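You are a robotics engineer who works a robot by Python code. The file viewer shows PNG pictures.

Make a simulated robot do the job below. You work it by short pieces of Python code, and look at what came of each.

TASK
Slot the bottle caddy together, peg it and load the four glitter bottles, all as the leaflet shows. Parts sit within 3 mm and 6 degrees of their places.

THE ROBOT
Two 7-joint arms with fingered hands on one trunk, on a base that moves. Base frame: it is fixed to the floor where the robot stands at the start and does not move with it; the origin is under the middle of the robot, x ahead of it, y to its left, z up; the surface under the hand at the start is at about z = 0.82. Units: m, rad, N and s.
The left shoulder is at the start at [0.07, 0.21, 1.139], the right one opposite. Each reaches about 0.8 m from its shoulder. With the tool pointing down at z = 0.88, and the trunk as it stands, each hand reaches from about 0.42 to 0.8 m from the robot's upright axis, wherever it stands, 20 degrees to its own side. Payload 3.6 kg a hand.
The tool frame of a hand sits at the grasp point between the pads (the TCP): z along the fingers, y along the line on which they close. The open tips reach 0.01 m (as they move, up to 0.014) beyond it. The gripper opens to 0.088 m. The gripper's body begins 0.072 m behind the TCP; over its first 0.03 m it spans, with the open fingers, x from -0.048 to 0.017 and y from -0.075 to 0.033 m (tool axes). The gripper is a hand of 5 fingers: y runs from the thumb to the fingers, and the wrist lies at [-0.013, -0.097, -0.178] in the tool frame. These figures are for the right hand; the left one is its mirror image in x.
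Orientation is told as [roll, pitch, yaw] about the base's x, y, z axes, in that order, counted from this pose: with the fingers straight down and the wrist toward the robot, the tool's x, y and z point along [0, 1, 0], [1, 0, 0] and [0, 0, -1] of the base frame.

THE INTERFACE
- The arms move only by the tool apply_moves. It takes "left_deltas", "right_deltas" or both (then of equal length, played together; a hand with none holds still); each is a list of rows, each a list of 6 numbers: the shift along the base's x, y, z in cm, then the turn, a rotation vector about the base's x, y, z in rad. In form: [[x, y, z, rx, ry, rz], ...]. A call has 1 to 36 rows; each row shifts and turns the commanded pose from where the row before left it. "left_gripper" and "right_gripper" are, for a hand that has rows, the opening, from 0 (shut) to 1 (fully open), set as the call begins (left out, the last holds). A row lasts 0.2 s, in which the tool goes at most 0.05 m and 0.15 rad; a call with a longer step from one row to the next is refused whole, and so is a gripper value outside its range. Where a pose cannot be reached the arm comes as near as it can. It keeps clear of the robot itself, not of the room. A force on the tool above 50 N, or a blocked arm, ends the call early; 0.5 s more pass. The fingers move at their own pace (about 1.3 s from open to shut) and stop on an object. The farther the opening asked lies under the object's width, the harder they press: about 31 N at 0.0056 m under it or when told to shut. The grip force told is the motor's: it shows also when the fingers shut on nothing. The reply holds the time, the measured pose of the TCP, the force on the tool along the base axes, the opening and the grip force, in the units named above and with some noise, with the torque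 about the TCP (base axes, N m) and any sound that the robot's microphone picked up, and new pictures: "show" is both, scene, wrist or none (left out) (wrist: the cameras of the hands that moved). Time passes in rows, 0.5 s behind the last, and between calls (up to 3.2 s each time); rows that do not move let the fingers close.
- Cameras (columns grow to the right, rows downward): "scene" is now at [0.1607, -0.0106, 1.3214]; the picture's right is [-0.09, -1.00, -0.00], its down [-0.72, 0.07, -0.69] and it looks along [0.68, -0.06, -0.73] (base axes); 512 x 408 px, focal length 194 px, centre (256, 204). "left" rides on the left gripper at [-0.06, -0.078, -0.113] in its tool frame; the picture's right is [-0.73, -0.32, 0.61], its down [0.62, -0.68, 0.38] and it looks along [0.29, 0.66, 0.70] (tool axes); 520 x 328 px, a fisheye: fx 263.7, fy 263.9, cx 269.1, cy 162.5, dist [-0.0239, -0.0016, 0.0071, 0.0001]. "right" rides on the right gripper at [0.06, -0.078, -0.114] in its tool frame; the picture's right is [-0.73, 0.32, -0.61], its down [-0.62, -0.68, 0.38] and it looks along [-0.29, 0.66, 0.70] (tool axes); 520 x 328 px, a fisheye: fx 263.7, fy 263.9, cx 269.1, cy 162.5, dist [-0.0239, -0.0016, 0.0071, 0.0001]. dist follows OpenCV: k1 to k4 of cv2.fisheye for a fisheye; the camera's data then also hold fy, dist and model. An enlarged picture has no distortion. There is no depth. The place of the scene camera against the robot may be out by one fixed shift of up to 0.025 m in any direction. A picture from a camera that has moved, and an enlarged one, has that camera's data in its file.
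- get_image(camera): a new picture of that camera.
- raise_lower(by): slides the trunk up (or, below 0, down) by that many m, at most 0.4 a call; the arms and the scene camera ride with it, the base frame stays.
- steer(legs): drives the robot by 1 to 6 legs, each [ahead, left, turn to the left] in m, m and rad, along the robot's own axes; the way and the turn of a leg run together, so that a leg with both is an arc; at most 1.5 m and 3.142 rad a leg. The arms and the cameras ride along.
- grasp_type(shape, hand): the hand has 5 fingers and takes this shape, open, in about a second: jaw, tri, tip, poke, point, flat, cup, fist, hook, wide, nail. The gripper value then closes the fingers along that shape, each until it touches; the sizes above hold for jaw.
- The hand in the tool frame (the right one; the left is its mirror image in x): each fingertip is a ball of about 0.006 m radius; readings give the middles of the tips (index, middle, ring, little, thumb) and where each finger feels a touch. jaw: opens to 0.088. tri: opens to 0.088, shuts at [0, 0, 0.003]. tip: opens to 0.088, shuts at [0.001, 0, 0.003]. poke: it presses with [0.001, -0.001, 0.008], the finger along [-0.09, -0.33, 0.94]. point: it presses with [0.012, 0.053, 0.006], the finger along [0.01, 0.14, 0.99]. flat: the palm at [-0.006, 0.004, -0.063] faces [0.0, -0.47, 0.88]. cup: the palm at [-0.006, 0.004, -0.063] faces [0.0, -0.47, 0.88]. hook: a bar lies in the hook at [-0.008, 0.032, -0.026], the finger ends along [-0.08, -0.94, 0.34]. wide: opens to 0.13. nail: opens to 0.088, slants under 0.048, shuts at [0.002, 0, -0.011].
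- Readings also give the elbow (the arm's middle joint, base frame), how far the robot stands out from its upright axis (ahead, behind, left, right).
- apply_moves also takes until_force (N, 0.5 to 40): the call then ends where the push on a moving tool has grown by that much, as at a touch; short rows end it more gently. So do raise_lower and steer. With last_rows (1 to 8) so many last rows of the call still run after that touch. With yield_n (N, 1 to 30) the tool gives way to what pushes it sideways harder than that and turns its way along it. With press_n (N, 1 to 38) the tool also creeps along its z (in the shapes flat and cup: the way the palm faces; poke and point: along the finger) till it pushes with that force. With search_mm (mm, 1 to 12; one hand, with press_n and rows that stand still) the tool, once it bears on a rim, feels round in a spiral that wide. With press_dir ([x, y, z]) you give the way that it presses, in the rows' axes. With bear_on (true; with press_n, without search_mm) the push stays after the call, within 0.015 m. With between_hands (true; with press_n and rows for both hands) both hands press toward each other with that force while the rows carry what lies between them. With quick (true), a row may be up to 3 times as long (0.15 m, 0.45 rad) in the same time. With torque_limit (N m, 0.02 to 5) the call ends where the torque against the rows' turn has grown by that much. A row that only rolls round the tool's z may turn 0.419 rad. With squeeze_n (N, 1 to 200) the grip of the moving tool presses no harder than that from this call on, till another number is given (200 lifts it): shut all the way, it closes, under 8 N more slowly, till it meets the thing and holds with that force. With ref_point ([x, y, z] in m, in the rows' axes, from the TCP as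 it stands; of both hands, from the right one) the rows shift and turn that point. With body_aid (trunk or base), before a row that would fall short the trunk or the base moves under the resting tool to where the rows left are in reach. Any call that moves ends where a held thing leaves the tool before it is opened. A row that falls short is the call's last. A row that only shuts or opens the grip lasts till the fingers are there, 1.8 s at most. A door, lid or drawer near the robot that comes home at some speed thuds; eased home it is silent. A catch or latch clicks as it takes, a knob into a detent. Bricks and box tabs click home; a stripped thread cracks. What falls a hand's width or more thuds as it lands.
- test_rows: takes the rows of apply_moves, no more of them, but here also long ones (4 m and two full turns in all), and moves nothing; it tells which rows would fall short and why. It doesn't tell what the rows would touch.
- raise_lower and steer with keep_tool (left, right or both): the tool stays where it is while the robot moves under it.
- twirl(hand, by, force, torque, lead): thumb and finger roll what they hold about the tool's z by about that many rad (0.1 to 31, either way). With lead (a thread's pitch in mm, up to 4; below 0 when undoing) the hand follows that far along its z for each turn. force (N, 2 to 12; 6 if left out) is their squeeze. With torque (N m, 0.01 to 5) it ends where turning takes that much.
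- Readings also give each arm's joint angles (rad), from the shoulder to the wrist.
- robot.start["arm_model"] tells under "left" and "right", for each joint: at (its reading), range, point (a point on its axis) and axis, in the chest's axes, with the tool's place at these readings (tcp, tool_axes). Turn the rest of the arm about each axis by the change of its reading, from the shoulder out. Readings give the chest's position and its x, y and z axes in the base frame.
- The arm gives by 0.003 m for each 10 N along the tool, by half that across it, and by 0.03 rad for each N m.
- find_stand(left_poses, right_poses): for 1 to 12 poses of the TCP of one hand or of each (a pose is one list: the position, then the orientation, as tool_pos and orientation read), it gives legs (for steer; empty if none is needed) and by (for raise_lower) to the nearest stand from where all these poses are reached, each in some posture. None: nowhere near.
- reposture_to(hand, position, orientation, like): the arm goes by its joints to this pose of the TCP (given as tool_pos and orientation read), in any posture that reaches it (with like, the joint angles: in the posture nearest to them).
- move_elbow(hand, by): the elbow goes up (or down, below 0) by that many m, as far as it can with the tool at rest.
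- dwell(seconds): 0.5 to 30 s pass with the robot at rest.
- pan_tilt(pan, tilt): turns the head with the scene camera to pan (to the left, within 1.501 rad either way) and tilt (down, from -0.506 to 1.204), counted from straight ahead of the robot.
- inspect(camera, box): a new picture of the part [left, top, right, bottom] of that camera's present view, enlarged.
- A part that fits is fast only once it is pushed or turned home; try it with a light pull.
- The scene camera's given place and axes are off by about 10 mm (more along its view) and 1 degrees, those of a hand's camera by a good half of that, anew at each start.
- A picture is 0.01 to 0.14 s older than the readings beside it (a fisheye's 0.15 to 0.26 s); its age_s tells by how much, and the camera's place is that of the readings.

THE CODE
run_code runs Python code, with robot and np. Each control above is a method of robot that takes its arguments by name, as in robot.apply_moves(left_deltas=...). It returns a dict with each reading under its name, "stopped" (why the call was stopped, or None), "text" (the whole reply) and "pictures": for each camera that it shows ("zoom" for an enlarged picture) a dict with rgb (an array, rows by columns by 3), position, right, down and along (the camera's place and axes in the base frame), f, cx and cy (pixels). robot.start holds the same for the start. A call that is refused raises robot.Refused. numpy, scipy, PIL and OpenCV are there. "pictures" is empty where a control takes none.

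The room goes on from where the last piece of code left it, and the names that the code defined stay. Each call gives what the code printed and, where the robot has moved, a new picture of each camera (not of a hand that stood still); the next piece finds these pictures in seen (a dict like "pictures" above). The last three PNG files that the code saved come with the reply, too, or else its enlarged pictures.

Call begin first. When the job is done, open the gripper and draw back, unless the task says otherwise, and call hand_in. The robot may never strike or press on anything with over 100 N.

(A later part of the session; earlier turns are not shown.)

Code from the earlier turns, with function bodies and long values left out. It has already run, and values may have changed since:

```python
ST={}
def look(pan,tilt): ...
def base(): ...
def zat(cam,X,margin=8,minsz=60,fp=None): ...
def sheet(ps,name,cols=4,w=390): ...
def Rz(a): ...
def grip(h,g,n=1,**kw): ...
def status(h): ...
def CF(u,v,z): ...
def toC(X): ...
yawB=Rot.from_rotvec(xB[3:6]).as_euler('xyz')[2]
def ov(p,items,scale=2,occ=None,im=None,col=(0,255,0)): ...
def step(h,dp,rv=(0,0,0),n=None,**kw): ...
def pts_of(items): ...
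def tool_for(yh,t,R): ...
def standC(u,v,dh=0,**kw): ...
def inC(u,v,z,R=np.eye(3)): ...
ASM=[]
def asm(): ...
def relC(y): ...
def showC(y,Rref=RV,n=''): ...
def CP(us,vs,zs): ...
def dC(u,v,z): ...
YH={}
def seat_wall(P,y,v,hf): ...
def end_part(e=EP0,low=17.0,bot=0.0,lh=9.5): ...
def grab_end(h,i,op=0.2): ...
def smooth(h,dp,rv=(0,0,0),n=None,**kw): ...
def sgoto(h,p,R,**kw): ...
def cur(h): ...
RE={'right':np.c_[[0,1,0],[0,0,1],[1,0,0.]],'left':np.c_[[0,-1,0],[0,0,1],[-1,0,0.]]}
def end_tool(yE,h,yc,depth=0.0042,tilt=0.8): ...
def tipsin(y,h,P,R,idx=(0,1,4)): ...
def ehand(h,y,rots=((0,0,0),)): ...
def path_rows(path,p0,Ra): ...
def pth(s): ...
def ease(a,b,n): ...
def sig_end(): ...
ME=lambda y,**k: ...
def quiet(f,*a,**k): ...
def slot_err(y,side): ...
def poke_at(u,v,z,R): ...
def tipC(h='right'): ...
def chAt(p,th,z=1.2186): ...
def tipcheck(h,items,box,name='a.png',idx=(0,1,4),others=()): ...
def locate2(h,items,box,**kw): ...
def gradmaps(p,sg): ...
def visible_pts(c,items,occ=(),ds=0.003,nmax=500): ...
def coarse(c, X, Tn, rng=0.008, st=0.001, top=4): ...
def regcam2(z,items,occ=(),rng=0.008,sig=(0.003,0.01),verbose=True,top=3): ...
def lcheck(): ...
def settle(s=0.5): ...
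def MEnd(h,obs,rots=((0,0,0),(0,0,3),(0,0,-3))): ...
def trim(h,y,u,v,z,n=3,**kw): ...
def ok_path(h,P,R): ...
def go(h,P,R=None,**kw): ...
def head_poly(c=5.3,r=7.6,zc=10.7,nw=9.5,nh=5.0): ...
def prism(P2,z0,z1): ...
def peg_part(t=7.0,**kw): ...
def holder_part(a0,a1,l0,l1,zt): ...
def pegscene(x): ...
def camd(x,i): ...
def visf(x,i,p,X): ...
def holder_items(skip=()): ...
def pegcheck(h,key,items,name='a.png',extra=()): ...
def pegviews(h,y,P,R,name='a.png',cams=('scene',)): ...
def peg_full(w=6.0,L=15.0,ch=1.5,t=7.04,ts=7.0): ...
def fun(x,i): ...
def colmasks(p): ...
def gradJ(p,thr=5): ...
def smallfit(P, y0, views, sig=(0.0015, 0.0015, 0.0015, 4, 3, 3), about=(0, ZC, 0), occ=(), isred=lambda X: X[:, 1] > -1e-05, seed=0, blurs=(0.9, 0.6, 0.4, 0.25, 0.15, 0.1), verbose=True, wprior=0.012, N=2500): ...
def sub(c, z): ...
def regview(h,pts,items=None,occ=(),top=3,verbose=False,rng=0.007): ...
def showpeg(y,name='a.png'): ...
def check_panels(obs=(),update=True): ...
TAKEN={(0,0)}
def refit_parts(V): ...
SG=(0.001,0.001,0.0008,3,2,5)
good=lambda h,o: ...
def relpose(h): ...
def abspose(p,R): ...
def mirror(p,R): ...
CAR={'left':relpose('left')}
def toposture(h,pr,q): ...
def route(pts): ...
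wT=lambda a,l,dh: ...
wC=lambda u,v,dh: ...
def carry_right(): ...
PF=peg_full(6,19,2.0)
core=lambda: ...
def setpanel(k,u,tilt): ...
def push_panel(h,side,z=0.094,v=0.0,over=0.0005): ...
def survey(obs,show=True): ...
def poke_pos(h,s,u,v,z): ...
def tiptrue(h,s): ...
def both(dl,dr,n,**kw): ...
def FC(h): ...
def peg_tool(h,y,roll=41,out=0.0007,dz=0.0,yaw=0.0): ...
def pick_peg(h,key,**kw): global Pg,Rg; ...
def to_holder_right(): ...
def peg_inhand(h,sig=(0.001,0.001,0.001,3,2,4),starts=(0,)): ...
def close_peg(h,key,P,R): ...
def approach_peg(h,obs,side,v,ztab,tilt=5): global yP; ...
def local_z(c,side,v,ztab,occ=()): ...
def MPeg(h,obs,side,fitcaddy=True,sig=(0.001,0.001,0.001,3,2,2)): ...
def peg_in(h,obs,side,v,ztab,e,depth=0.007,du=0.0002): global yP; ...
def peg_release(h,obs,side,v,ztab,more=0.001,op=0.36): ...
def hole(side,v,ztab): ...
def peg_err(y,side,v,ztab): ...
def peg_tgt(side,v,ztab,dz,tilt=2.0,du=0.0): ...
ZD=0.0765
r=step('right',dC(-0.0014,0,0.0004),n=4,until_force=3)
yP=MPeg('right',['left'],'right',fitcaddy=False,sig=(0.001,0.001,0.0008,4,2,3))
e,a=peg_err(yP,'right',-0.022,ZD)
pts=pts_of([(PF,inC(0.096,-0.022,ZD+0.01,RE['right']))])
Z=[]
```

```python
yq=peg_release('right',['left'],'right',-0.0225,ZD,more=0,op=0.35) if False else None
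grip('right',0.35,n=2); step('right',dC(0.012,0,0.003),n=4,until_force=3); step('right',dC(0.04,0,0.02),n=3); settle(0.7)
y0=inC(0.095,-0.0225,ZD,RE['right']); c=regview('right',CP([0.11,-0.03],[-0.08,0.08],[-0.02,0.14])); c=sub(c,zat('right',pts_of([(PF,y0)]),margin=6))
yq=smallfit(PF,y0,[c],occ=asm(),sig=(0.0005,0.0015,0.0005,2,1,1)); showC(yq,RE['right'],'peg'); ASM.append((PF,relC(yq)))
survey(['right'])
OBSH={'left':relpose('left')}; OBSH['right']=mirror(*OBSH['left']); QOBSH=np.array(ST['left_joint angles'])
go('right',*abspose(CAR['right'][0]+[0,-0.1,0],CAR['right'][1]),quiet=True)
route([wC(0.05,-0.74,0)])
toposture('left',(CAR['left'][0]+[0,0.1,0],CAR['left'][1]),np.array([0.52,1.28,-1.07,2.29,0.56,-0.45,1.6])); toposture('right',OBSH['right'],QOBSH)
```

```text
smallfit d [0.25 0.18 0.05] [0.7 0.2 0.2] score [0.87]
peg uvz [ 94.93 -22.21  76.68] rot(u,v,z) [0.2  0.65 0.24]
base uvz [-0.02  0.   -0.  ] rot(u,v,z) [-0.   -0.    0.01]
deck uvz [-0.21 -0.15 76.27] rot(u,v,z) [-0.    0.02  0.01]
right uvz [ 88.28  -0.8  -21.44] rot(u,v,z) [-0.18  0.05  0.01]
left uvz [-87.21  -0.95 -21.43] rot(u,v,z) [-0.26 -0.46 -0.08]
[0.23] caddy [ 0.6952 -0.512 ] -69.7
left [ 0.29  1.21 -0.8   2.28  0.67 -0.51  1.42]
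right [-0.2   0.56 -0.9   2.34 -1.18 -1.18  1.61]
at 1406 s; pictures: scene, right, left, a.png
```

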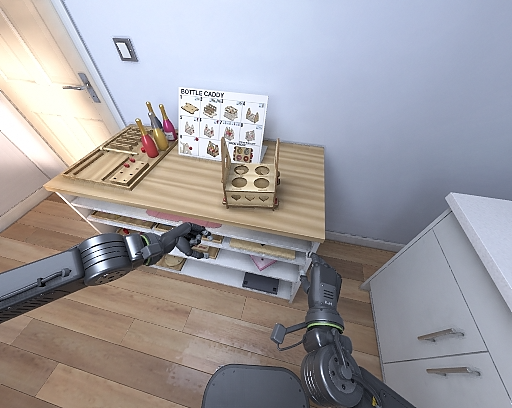

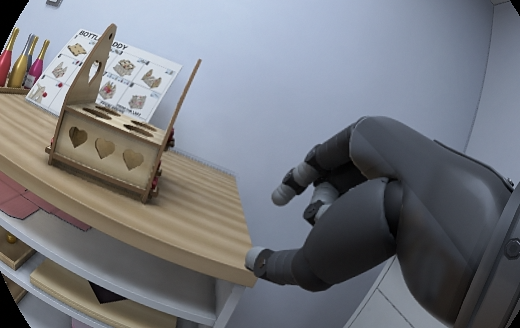

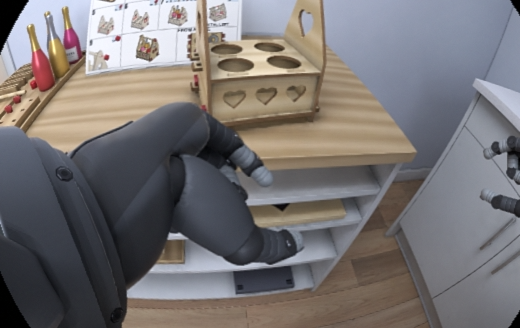

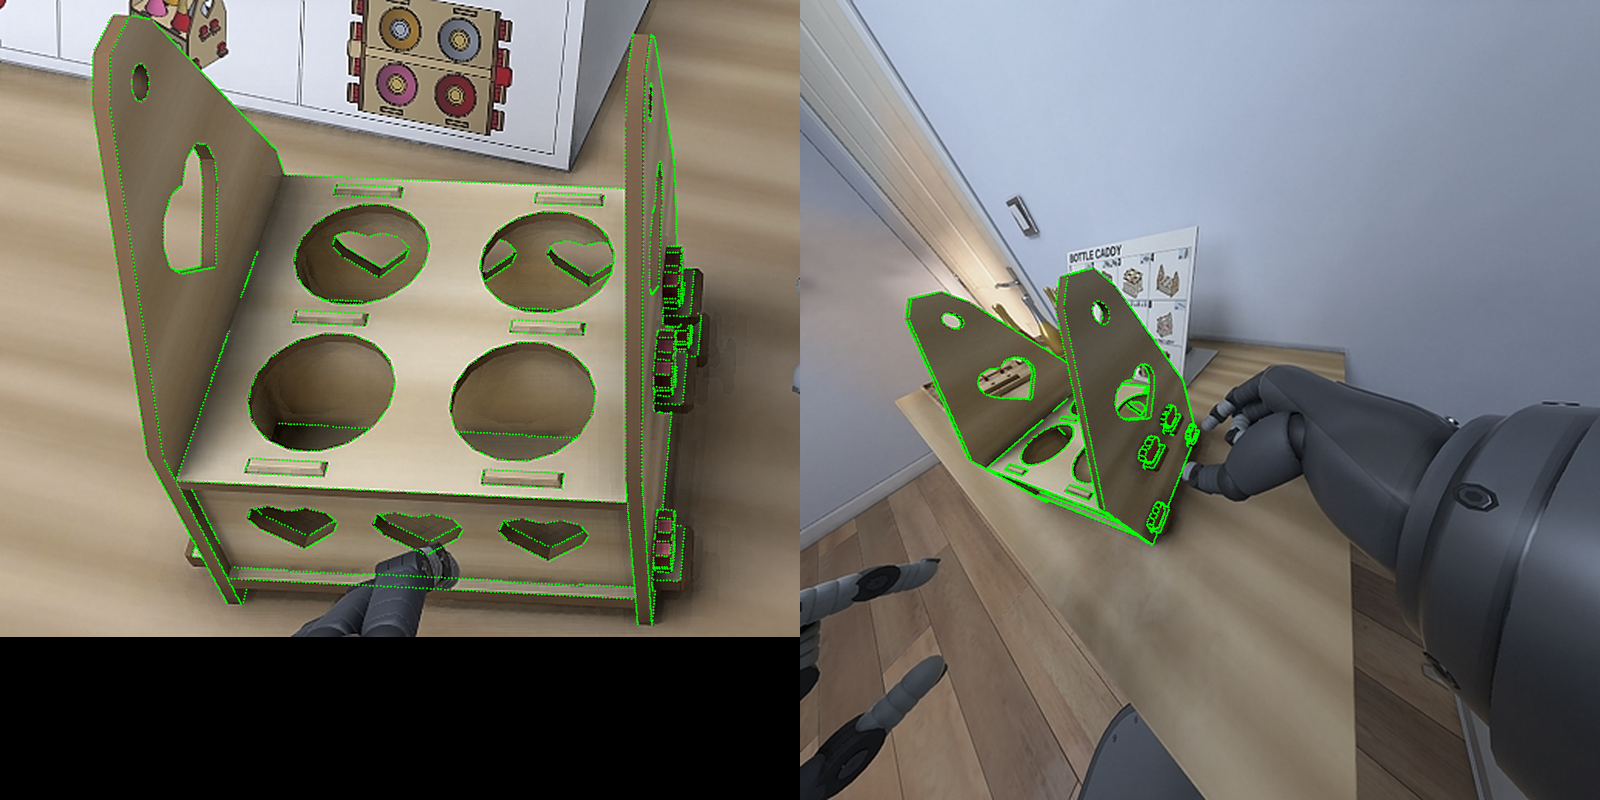

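```python
import inspect as _i
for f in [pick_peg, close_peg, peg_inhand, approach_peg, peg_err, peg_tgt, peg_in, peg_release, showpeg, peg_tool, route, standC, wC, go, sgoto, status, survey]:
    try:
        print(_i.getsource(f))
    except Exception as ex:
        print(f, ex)
status()
print(TAKEN)
```

```text
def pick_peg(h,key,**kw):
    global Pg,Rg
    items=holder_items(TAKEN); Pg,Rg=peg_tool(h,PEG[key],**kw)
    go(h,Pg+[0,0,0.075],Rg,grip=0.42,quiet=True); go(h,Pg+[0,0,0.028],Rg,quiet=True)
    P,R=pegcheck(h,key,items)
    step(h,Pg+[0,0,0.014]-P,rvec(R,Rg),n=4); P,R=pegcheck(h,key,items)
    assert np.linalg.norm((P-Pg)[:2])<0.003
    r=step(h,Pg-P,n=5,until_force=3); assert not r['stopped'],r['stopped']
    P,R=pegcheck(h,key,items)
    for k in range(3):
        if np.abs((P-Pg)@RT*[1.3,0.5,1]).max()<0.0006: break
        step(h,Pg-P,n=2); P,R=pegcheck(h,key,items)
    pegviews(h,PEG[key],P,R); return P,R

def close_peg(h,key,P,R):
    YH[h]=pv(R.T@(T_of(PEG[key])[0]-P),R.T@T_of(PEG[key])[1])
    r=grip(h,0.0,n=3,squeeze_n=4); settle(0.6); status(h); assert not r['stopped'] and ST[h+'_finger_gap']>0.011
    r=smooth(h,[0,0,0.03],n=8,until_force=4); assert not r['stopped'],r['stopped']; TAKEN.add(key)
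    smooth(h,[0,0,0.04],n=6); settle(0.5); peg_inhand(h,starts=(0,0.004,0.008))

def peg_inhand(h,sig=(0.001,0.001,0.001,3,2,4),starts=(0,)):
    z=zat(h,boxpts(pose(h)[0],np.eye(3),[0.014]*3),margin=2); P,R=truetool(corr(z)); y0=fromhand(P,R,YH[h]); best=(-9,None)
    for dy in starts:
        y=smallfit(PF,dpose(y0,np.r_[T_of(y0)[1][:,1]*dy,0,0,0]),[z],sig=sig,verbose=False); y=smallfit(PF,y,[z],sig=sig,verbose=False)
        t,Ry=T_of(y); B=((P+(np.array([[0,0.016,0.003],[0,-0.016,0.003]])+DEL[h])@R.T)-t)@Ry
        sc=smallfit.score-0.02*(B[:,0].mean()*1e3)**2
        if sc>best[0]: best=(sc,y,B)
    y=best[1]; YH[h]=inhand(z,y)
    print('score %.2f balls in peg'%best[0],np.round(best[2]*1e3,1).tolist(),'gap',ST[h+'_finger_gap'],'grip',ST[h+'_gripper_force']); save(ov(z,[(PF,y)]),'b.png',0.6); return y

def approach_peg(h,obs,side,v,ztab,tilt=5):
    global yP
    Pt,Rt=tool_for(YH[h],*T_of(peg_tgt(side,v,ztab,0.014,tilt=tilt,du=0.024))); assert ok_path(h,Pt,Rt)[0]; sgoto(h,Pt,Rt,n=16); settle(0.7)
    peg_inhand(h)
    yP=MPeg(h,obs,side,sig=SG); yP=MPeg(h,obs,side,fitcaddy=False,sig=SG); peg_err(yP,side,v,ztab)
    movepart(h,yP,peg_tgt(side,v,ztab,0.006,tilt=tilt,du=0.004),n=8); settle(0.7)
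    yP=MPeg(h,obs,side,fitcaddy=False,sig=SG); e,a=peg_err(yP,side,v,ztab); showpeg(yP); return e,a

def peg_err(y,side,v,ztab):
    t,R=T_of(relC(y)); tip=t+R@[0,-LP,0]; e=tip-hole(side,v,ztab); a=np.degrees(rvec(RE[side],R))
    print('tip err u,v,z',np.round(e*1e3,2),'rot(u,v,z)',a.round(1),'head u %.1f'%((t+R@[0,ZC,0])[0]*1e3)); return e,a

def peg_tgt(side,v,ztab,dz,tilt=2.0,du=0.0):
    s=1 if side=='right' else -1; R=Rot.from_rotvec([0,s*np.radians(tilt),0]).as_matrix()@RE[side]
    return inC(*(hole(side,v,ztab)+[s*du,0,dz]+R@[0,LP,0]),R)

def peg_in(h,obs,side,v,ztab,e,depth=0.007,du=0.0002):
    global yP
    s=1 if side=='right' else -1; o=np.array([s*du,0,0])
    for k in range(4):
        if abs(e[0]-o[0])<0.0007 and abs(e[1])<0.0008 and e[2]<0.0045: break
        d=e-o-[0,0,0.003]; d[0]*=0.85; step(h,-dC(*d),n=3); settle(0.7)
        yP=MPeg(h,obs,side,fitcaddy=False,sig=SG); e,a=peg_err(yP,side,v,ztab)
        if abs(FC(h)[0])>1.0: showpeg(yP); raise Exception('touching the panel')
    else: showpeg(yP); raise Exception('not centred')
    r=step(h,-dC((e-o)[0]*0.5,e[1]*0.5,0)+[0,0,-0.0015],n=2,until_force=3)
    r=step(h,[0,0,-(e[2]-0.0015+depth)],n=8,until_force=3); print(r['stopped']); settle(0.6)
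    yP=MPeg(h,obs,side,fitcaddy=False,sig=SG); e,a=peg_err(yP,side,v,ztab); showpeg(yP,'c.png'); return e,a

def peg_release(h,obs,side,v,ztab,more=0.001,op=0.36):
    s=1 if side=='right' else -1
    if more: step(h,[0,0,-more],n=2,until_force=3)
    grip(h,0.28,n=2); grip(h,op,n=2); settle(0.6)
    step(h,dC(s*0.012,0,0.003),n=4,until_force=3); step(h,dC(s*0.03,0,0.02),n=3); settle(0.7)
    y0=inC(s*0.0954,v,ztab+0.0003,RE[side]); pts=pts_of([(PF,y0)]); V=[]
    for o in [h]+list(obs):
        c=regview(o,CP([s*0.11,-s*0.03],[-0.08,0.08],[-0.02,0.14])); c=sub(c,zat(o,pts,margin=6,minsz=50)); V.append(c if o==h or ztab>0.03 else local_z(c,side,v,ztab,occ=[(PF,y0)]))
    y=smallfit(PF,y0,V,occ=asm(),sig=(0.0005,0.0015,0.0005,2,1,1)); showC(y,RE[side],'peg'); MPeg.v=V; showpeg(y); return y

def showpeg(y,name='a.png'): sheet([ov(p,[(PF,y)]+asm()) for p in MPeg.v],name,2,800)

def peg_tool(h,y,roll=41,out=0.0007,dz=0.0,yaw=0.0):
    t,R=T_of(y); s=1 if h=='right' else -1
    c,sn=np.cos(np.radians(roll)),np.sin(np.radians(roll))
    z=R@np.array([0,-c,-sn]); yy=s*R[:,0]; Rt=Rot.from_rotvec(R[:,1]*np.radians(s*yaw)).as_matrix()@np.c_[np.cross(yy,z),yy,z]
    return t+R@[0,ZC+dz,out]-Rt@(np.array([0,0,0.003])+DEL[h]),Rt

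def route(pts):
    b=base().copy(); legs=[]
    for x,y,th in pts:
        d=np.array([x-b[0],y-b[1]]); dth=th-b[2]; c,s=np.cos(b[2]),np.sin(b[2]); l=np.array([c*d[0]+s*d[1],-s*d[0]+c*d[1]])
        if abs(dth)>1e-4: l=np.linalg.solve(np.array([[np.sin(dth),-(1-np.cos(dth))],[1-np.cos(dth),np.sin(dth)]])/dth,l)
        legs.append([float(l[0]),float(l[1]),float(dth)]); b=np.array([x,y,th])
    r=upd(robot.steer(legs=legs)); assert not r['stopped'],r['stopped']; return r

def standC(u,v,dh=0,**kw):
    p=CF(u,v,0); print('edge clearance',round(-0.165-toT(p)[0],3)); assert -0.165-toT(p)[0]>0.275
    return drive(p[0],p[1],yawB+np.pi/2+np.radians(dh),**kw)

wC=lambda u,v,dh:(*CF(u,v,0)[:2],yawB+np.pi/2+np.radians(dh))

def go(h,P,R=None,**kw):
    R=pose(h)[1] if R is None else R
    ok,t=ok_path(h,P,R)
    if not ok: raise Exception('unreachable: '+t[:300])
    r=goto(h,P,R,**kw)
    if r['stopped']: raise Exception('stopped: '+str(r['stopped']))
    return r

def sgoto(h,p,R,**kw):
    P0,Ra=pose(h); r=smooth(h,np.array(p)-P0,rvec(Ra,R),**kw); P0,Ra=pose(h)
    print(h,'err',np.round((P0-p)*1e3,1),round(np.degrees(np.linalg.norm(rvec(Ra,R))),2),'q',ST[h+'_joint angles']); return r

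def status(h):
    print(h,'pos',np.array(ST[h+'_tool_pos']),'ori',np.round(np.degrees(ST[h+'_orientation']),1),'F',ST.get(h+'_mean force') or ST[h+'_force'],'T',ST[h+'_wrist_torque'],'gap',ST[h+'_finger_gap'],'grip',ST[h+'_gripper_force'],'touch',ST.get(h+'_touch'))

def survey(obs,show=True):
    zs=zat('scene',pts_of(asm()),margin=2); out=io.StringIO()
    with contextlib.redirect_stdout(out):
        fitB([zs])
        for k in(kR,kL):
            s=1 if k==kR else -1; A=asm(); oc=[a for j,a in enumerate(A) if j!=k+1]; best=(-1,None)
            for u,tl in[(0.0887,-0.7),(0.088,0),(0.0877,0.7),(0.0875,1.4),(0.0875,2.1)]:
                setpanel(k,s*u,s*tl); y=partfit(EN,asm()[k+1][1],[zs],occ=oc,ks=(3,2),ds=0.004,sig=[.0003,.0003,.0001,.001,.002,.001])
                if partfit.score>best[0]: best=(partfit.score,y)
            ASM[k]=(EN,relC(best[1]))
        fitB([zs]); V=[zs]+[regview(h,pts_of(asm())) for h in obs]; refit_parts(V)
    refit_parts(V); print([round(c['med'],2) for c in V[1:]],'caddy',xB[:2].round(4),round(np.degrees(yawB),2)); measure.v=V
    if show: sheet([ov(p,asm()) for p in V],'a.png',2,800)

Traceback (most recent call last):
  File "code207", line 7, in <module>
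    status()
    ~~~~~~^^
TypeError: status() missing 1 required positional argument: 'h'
at 1406 s; pictures: none, as the robot has not moved
```

```python
status('left');status('right'); print(TAKEN, base(), toC(np.r_[base()[:2],0]))
r=route([wC(-0.14,-0.64,0)]); standC(-0.15,-0.535,0); print(base(), toC(np.r_[base()[:2],0]))
look(0.45,0.8)
```

```text
left pos [ 0.364  -0.5447  0.9579] ori [-45.4  -0.1  20. ] F [0.1, 0.2, 0.6] T [-0.03, 0.01, -0.05] gap 0.0354 grip 0.0 touch None
right pos [ 0.4164 -0.7791  0.9507] ori [ 23.9 -43.2  -4.6] F [-0.5, 0.7, -0.6] T [-0.01, 0.0, 0.03] gap 0.0298 grip 0.1 touch None
{(0, 1), (2, 1), (0, 0), (3, 1), (1, 1), (1, 0)} [ 0.0227 -0.8183  0.347 ] [ 0.054 -0.737  0.   ]
edge clearance 0.393
base [ 0.1423 -0.5558  0.354 ] asked [ 0.1414 -0.5569  0.3542]
[ 0.1423 -0.5558  0.354 ] [-0.1507 -0.5338  0.    ]
at 1411 s; pictures: scene, right, left
```

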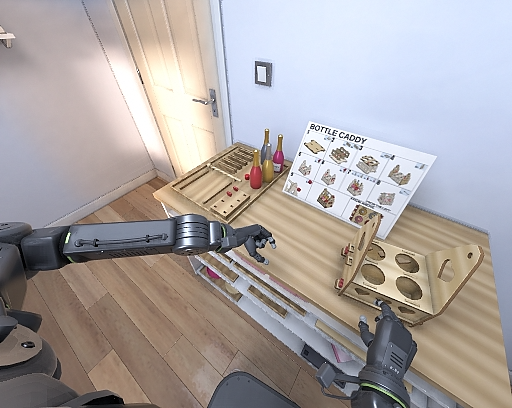

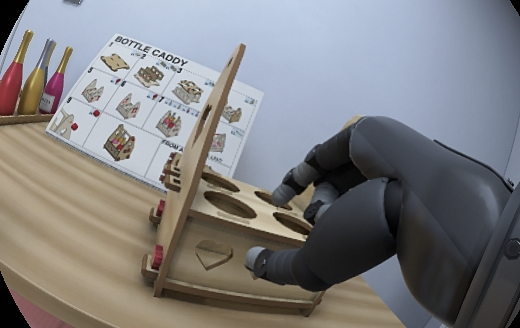

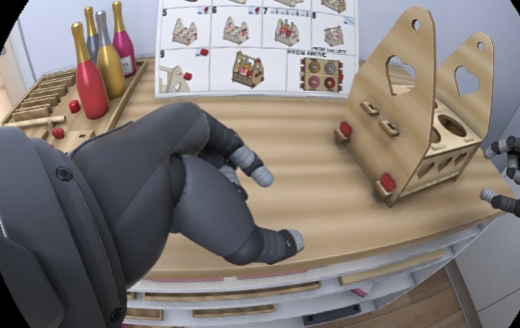

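```python
P,R=pick_peg('left',(2,0),out=0.0018,dz=-0.0005); status('left')
```

```text
med 0.35 err [ 1.7  2.  27.7] [-0.58 -0.28  0.31] tips in peg [[-26.5, 37.5, 1.3], [23.1, 38.4, -0.4]]
med 0.25 err [-0.5 -0.5 13.4] [ 0.8   0.15 -0.13] tips in peg [[-24.1, 23.9, 3.3], [25.5, 23.5, 2.0]]
med 0.22 err [-0.8 -0.1 -0.2] [ 1.04  0.17 -0.08] tips in peg [[-24.5, 10.4, 3.7], [25.1, 9.8, 2.3]]
med 0.23 err [ 0.6 -0.2 -0.3] [ 1.03  0.16 -0.08] tips in peg [[-24.5, 10.3, 2.2], [25.1, 9.7, 0.9]]
med 0.25 err [ 0.  -0.3  1. ] [-0.3   0.88 -0.13] tips in peg [[-24.2, 11.0, 2.9], [25.4, 11.5, 1.5]]
med 0.23 err [ 0.2 -0.3 -0.6] [ 1.12  0.16 -0.06] tips in peg [[-24.3, 10.0, 2.7], [25.3, 9.4, 1.3]]
left pos [0.6087 0.0618 0.8569] ori [-40.8  -1.1  98.7] F [0.3, 0.05, 0.07] T [0.01, 0.01, -0.02] gap 0.0371 grip 0.2 touch None
at 1425 s; pictures: scene, left, a.png
```

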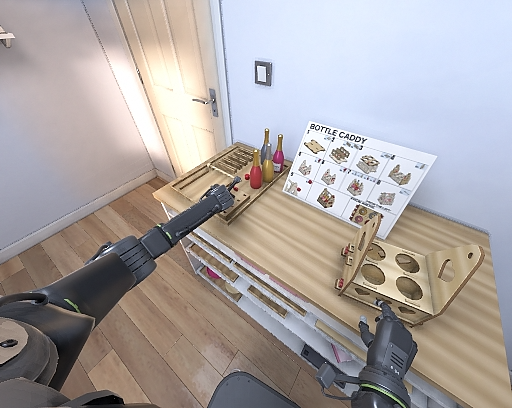

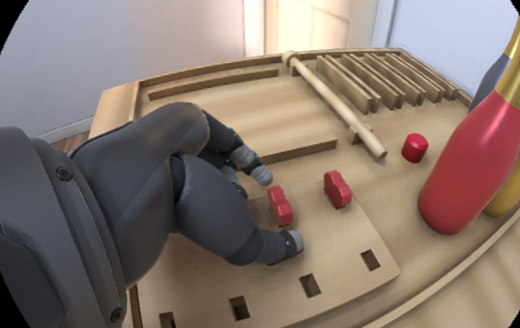

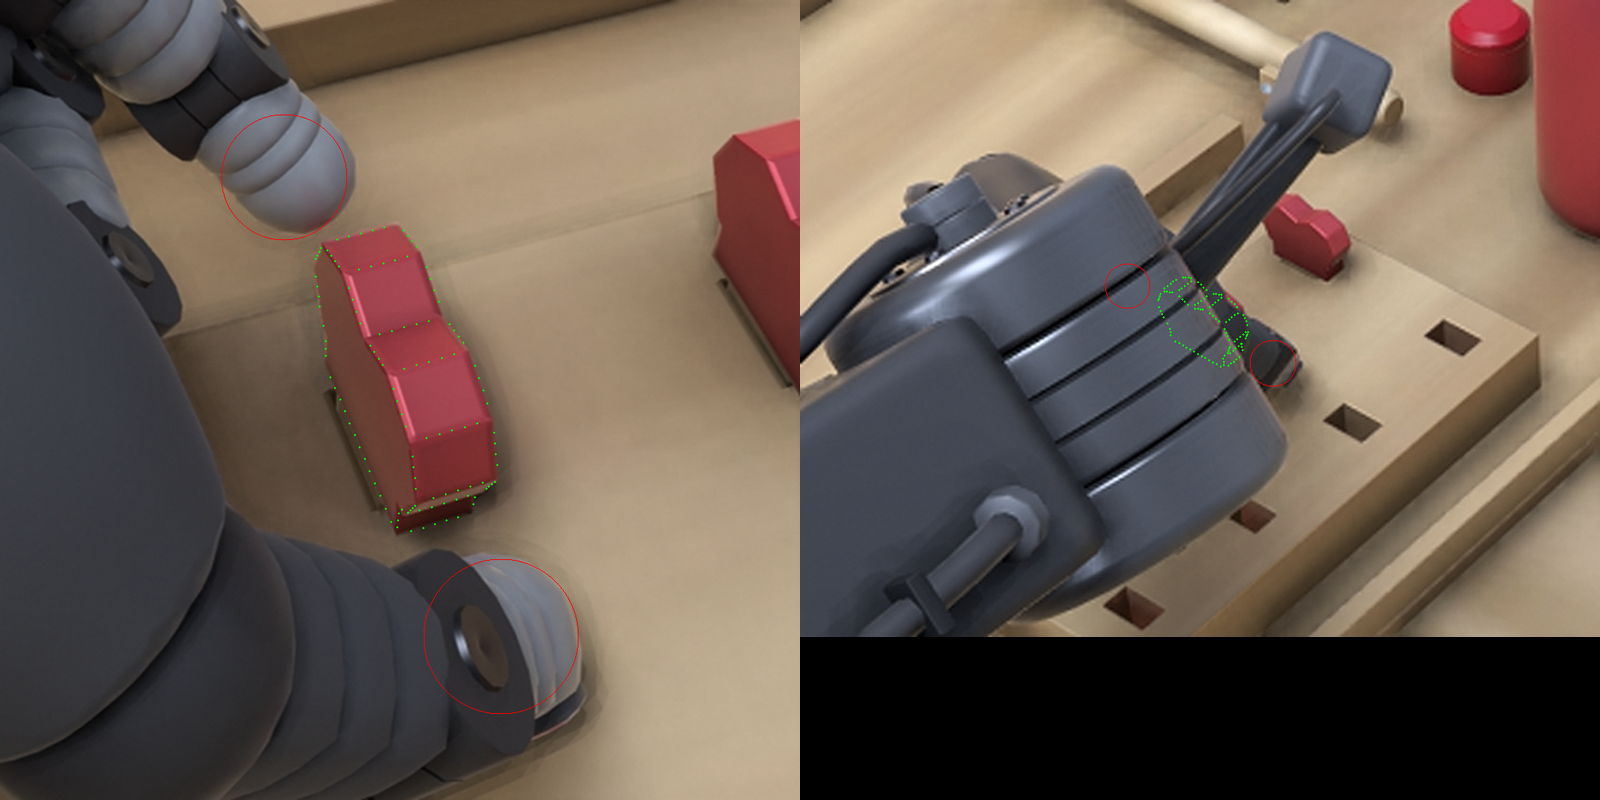

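```python
close_peg('left',(2,0),P,R)
```

```text
left pos [0.6086 0.0619 0.8569] ori [-40.8  -1.1  98.7] F [-0.25, 0.13, -0.11] T [-0.02, 0.06, 0.03] gap 0.0224 grip 2.9 touch [[-0.0011, 0.0115, 0.0023], None, None, None, [-0.0006, -0.0125, 0.0005]]
score 0.60 balls in peg [[-15.4, 9.6, 1.8], [16.6, 9.3, 1.7]] gap 0.0224 grip 2.9
at 1431 s; pictures: scene, left, b.png
```

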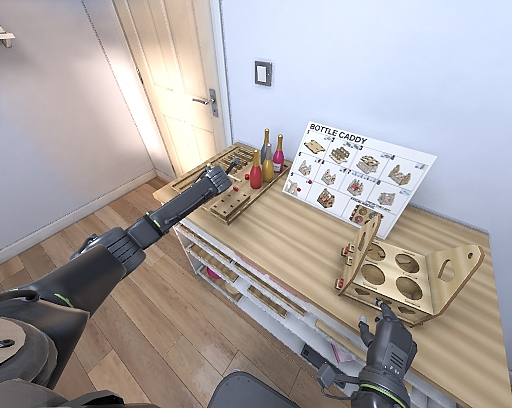

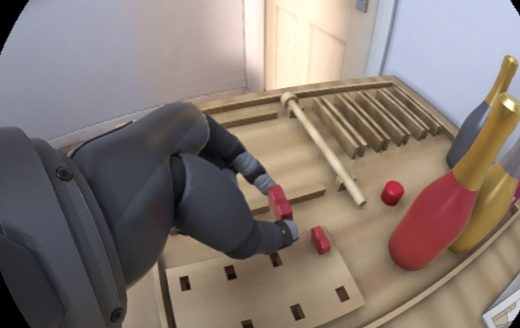

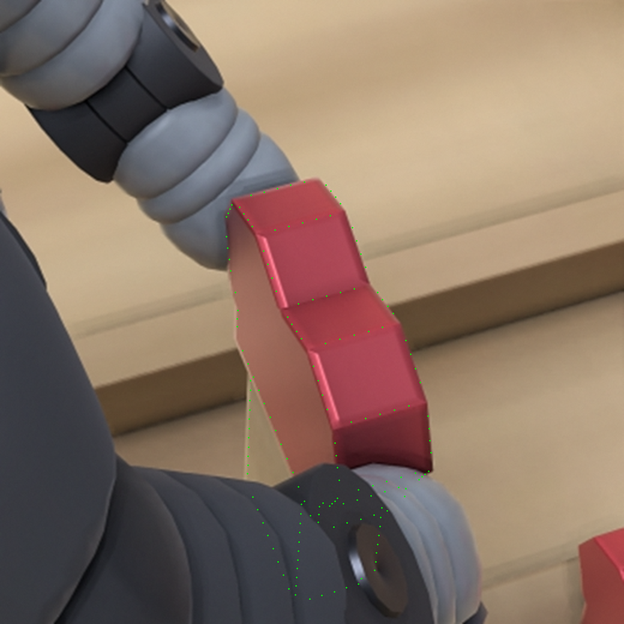

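```python
Pt,Rt=tool_for(YH['left'],CF(-0.17,0,0.96),Rz(yawB)@RE['left']); print(ok_path('left',Pt,Rt)[0]); sgoto('left',Pt,Rt,n=28)
look(-0.05,0.85); settle(0.7)
survey(['left','right'])
sheet([ov(zat(c,CP([-0.11,-0.08],[-0.04,0.04],[ZD-0.005,ZD+0.005]),margin=4,minsz=40),[]) for c in ['scene','left']],'b.png',2,700)
```

```text
True
left err [-0.6 -0.6  0.2] 0.34 q [0.691, 0.611, -0.916, 1.906, 0.649, -0.927, 1.288]
base uvz [0.   0.01 0.  ] rot(u,v,z) [-0.  0. -0.]
deck uvz [-0.31 -0.29 76.28] rot(u,v,z) [ 0.    0.02 -0.02]
right uvz [ 88.25  -0.22 -21.54] rot(u,v,z) [0.03 0.04 0.09]
left uvz [-87.99  -0.4  -21.45] rot(u,v,z) [-0.12 -0.24  0.02]
[0.24, 0.17] caddy [ 0.6954 -0.5121] -69.68
at 1439 s; pictures: scene, left, a.png, b.png
```

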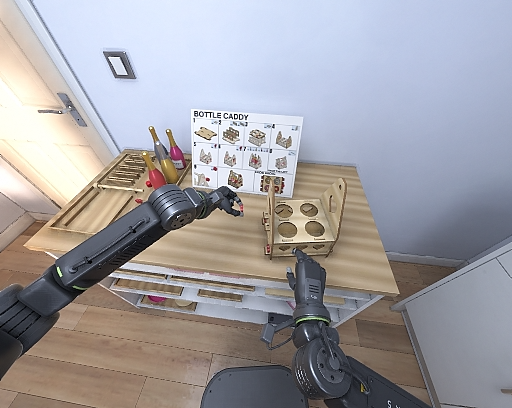

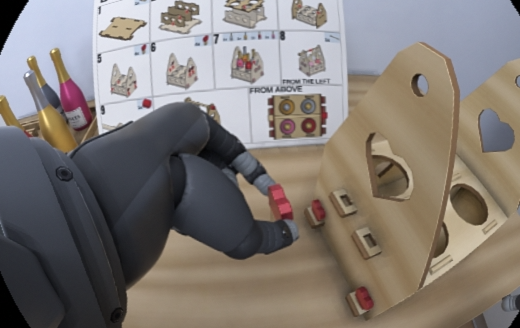

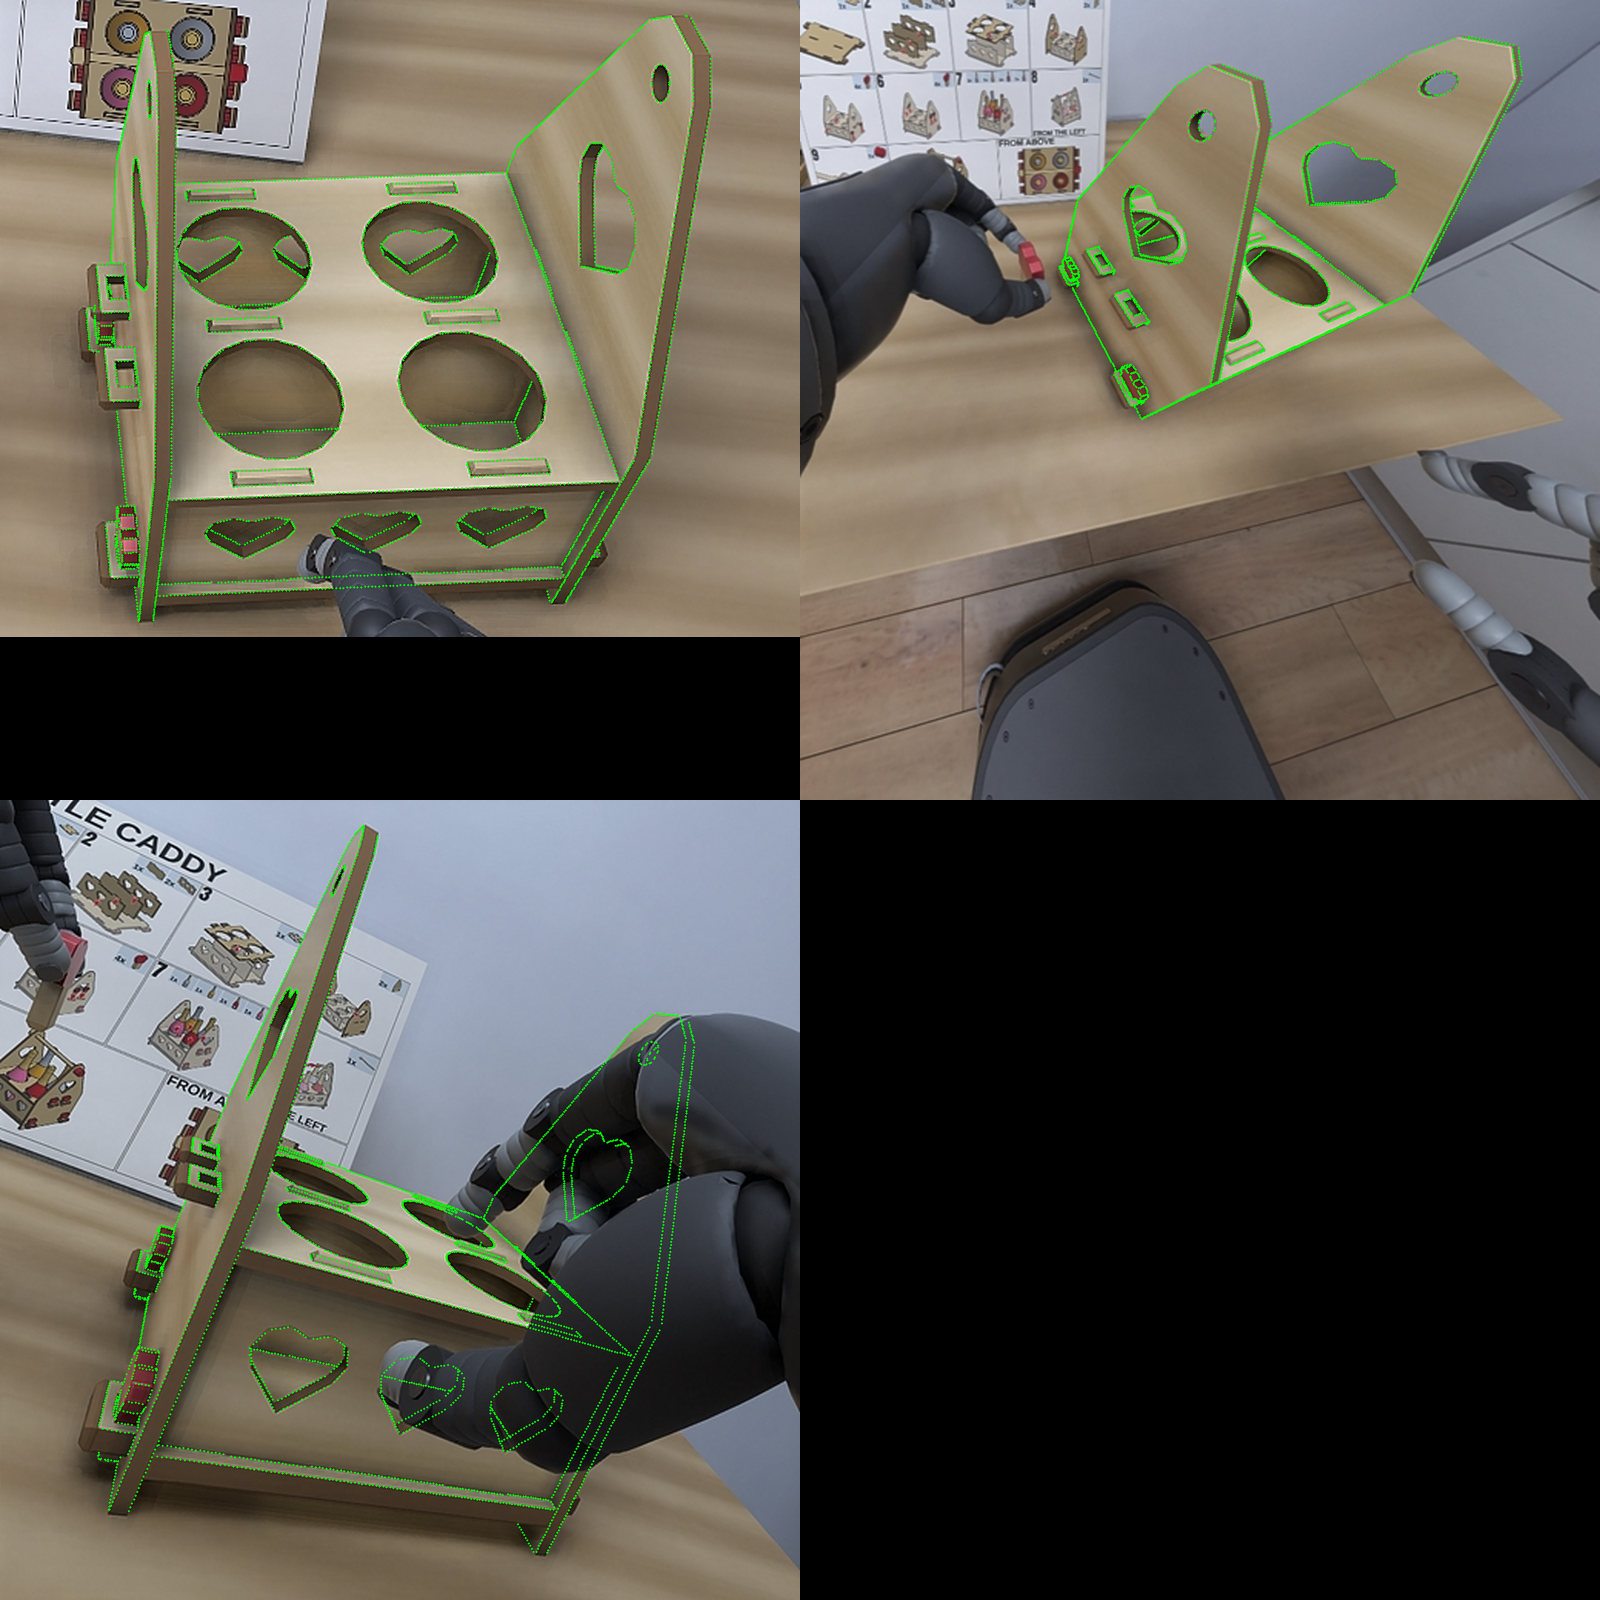

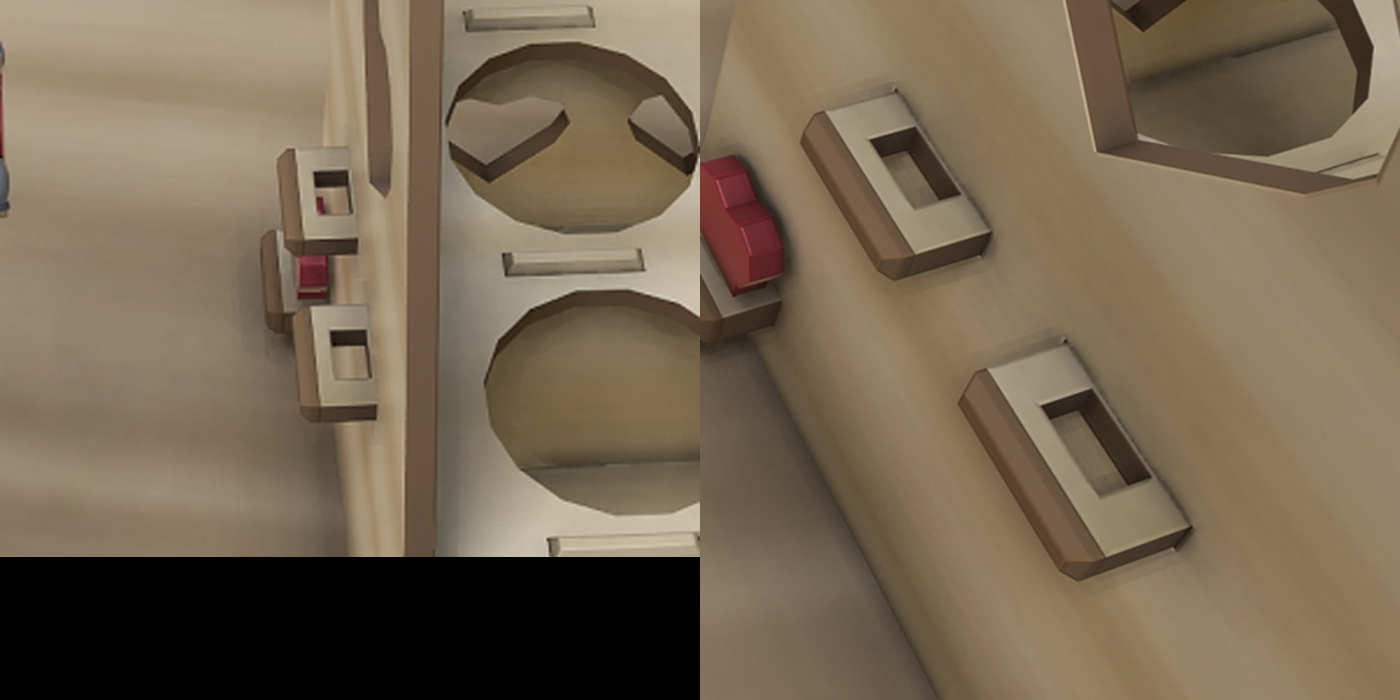

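```python
v=0.022; TAB=(v,ZD); e,a=approach_peg('left',['right'],'left',v,ZD,tilt=6)
```

```text
left err [ 0.5  1.  -0.4] 0.34 q [0.707, 0.476, -0.949, 1.737, 0.639, -0.794, 1.281]
score 0.69 balls in peg [[-15.1, 9.4, 2.0], [16.9, 9.1, 0.9]] gap 0.0227 grip 3.3
reg [0.2, 0.19] dz None sc [0.7, 0.63] caddy [-0. -0.] F [-0.3  0.2 -0. ] grip 3.3 tips [[-18.5, 7.5, 1.5], [17.4, 6.9, 0.1]]
reg [0.21, 0.19] dz None sc [0.7, 0.63] caddy [0. 0.] F [-0.3  0.2 -0. ] grip 3.3 tips [[-18.8, 7.3, 1.4], [17.2, 6.6, -0.0]]
tip err u,v,z [-26.26   0.55  17.54] rot(u,v,z) [-0.7 -4.6 -2.4] head u -124.6
reg [0.21, 0.2] dz None sc [0.68, 0.51] caddy [0. 0.] F [0.2 0.1 0.1] grip 2.9 tips [[-18.6, 7.7, 1.4], [17.3, 5.4, 1.3]]
tip err u,v,z [-3.27 -1.21  6.12] rot(u,v,z) [-2.7 -6.7  1.9] head u -102.7
at 1447 s; pictures: scene, left, b.png, a.png
```

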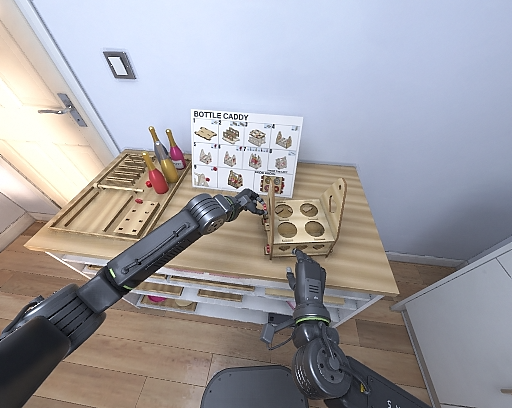

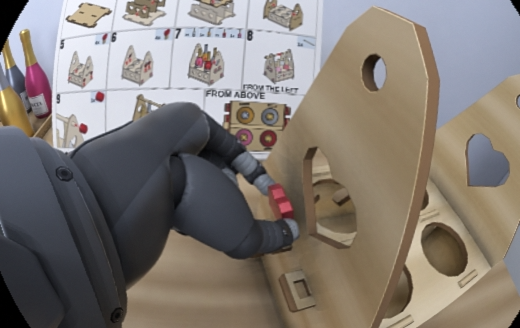

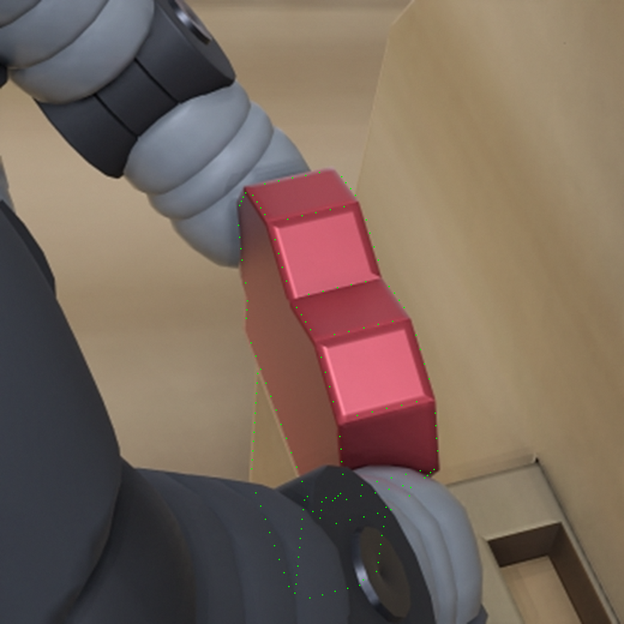

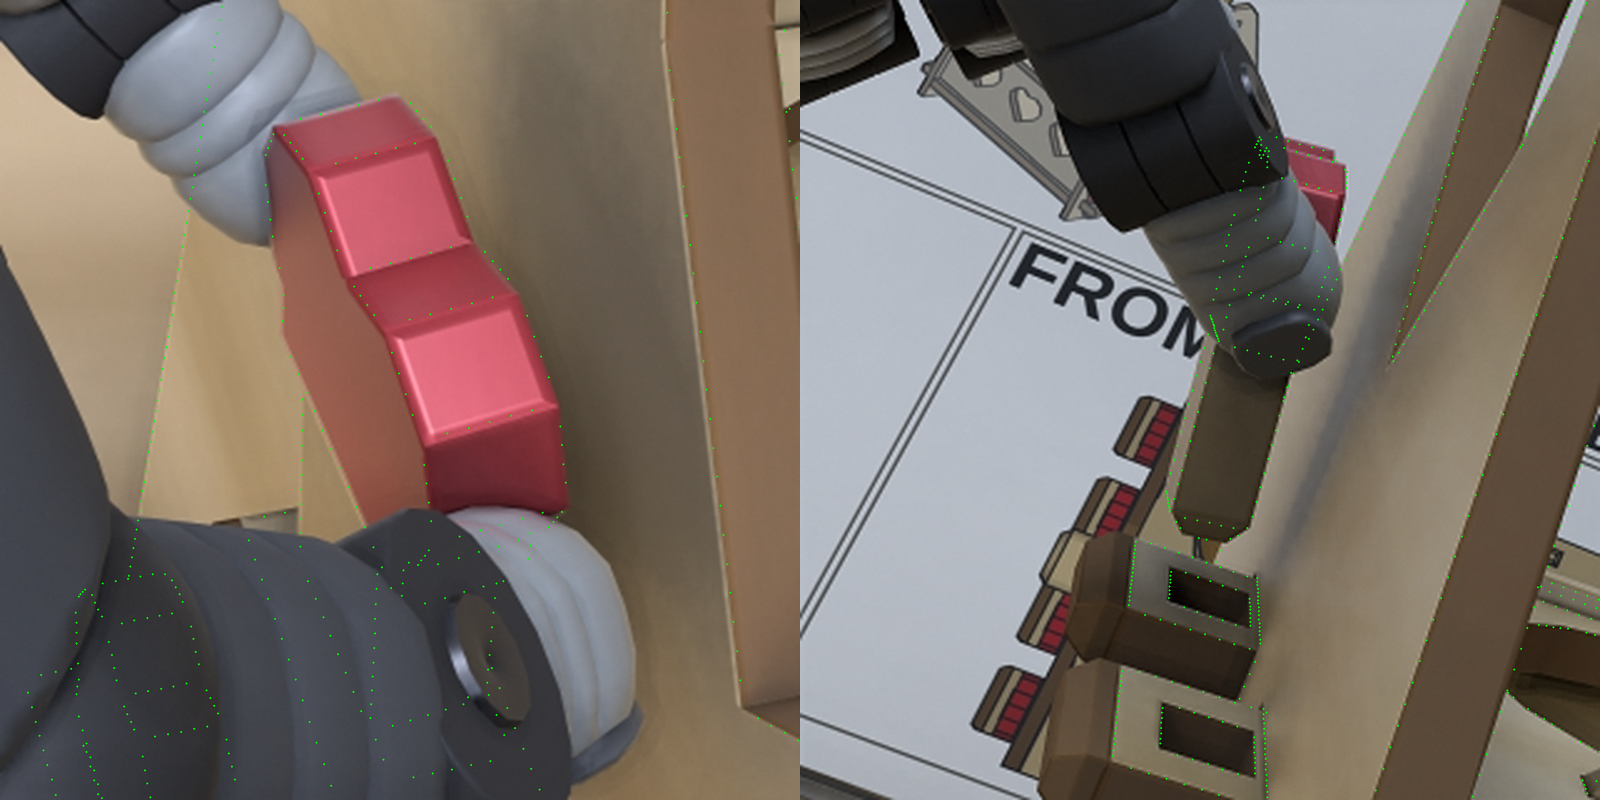

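```python
yP=MPeg('left',['right'],'left',fitcaddy=False,sig=SG); e,a=peg_err(yP,'left',v,ZD)
e,a=peg_in('left',['right'],'left',v,ZD,e,depth=0.0065,du=0.0003)
```

```text
reg [0.21, 0.2] dz None sc [0.67, 0.52] caddy [0. 0.] F [0.2 0.1 0.1] grip 2.9 tips [[-18.6, 7.7, 1.3], [17.4, 5.5, 1.4]]
tip err u,v,z [-3.23 -1.12  6.1 ] rot(u,v,z) [-2.6 -6.7  2.1] head u -102.6
reg [0.21, 0.2] dz None sc [0.66, 0.51] caddy [0. 0.] F [ 0.2  0.  -0.2] grip 3.0 tips [[-18.4, 7.6, 1.4], [17.5, 6.2, 0.5]]
tip err u,v,z [-2.2   0.57  2.78] rot(u,v,z) [-1.1 -6.2  0.7] head u -101.3
reg [0.21, 0.21] dz None sc [0.63, 0.5] caddy [0. 0.] F [-0.1 -0.1  0.2] grip 2.7 tips [[-18.2, 7.7, 1.7], [17.7, 6.4, 0.4]]
tip err u,v,z [-0.61 -0.25  2.95] rot(u,v,z) [-0.9 -6.4  0.1] head u -99.9
None
reg [0.22, 0.23] dz None sc [0.59, 0.35] caddy [0. 0.] F [-0.2 -0.   0. ] grip 2.9 tips [[-18.2, 7.9, 1.7], [17.7, 6.4, 0.5]]
tip err u,v,z [ 0.68  0.02 -7.1 ] rot(u,v,z) [-1.2 -7.7  0.3] head u -99.2
at 1453 s; pictures: scene, left, c.png
```

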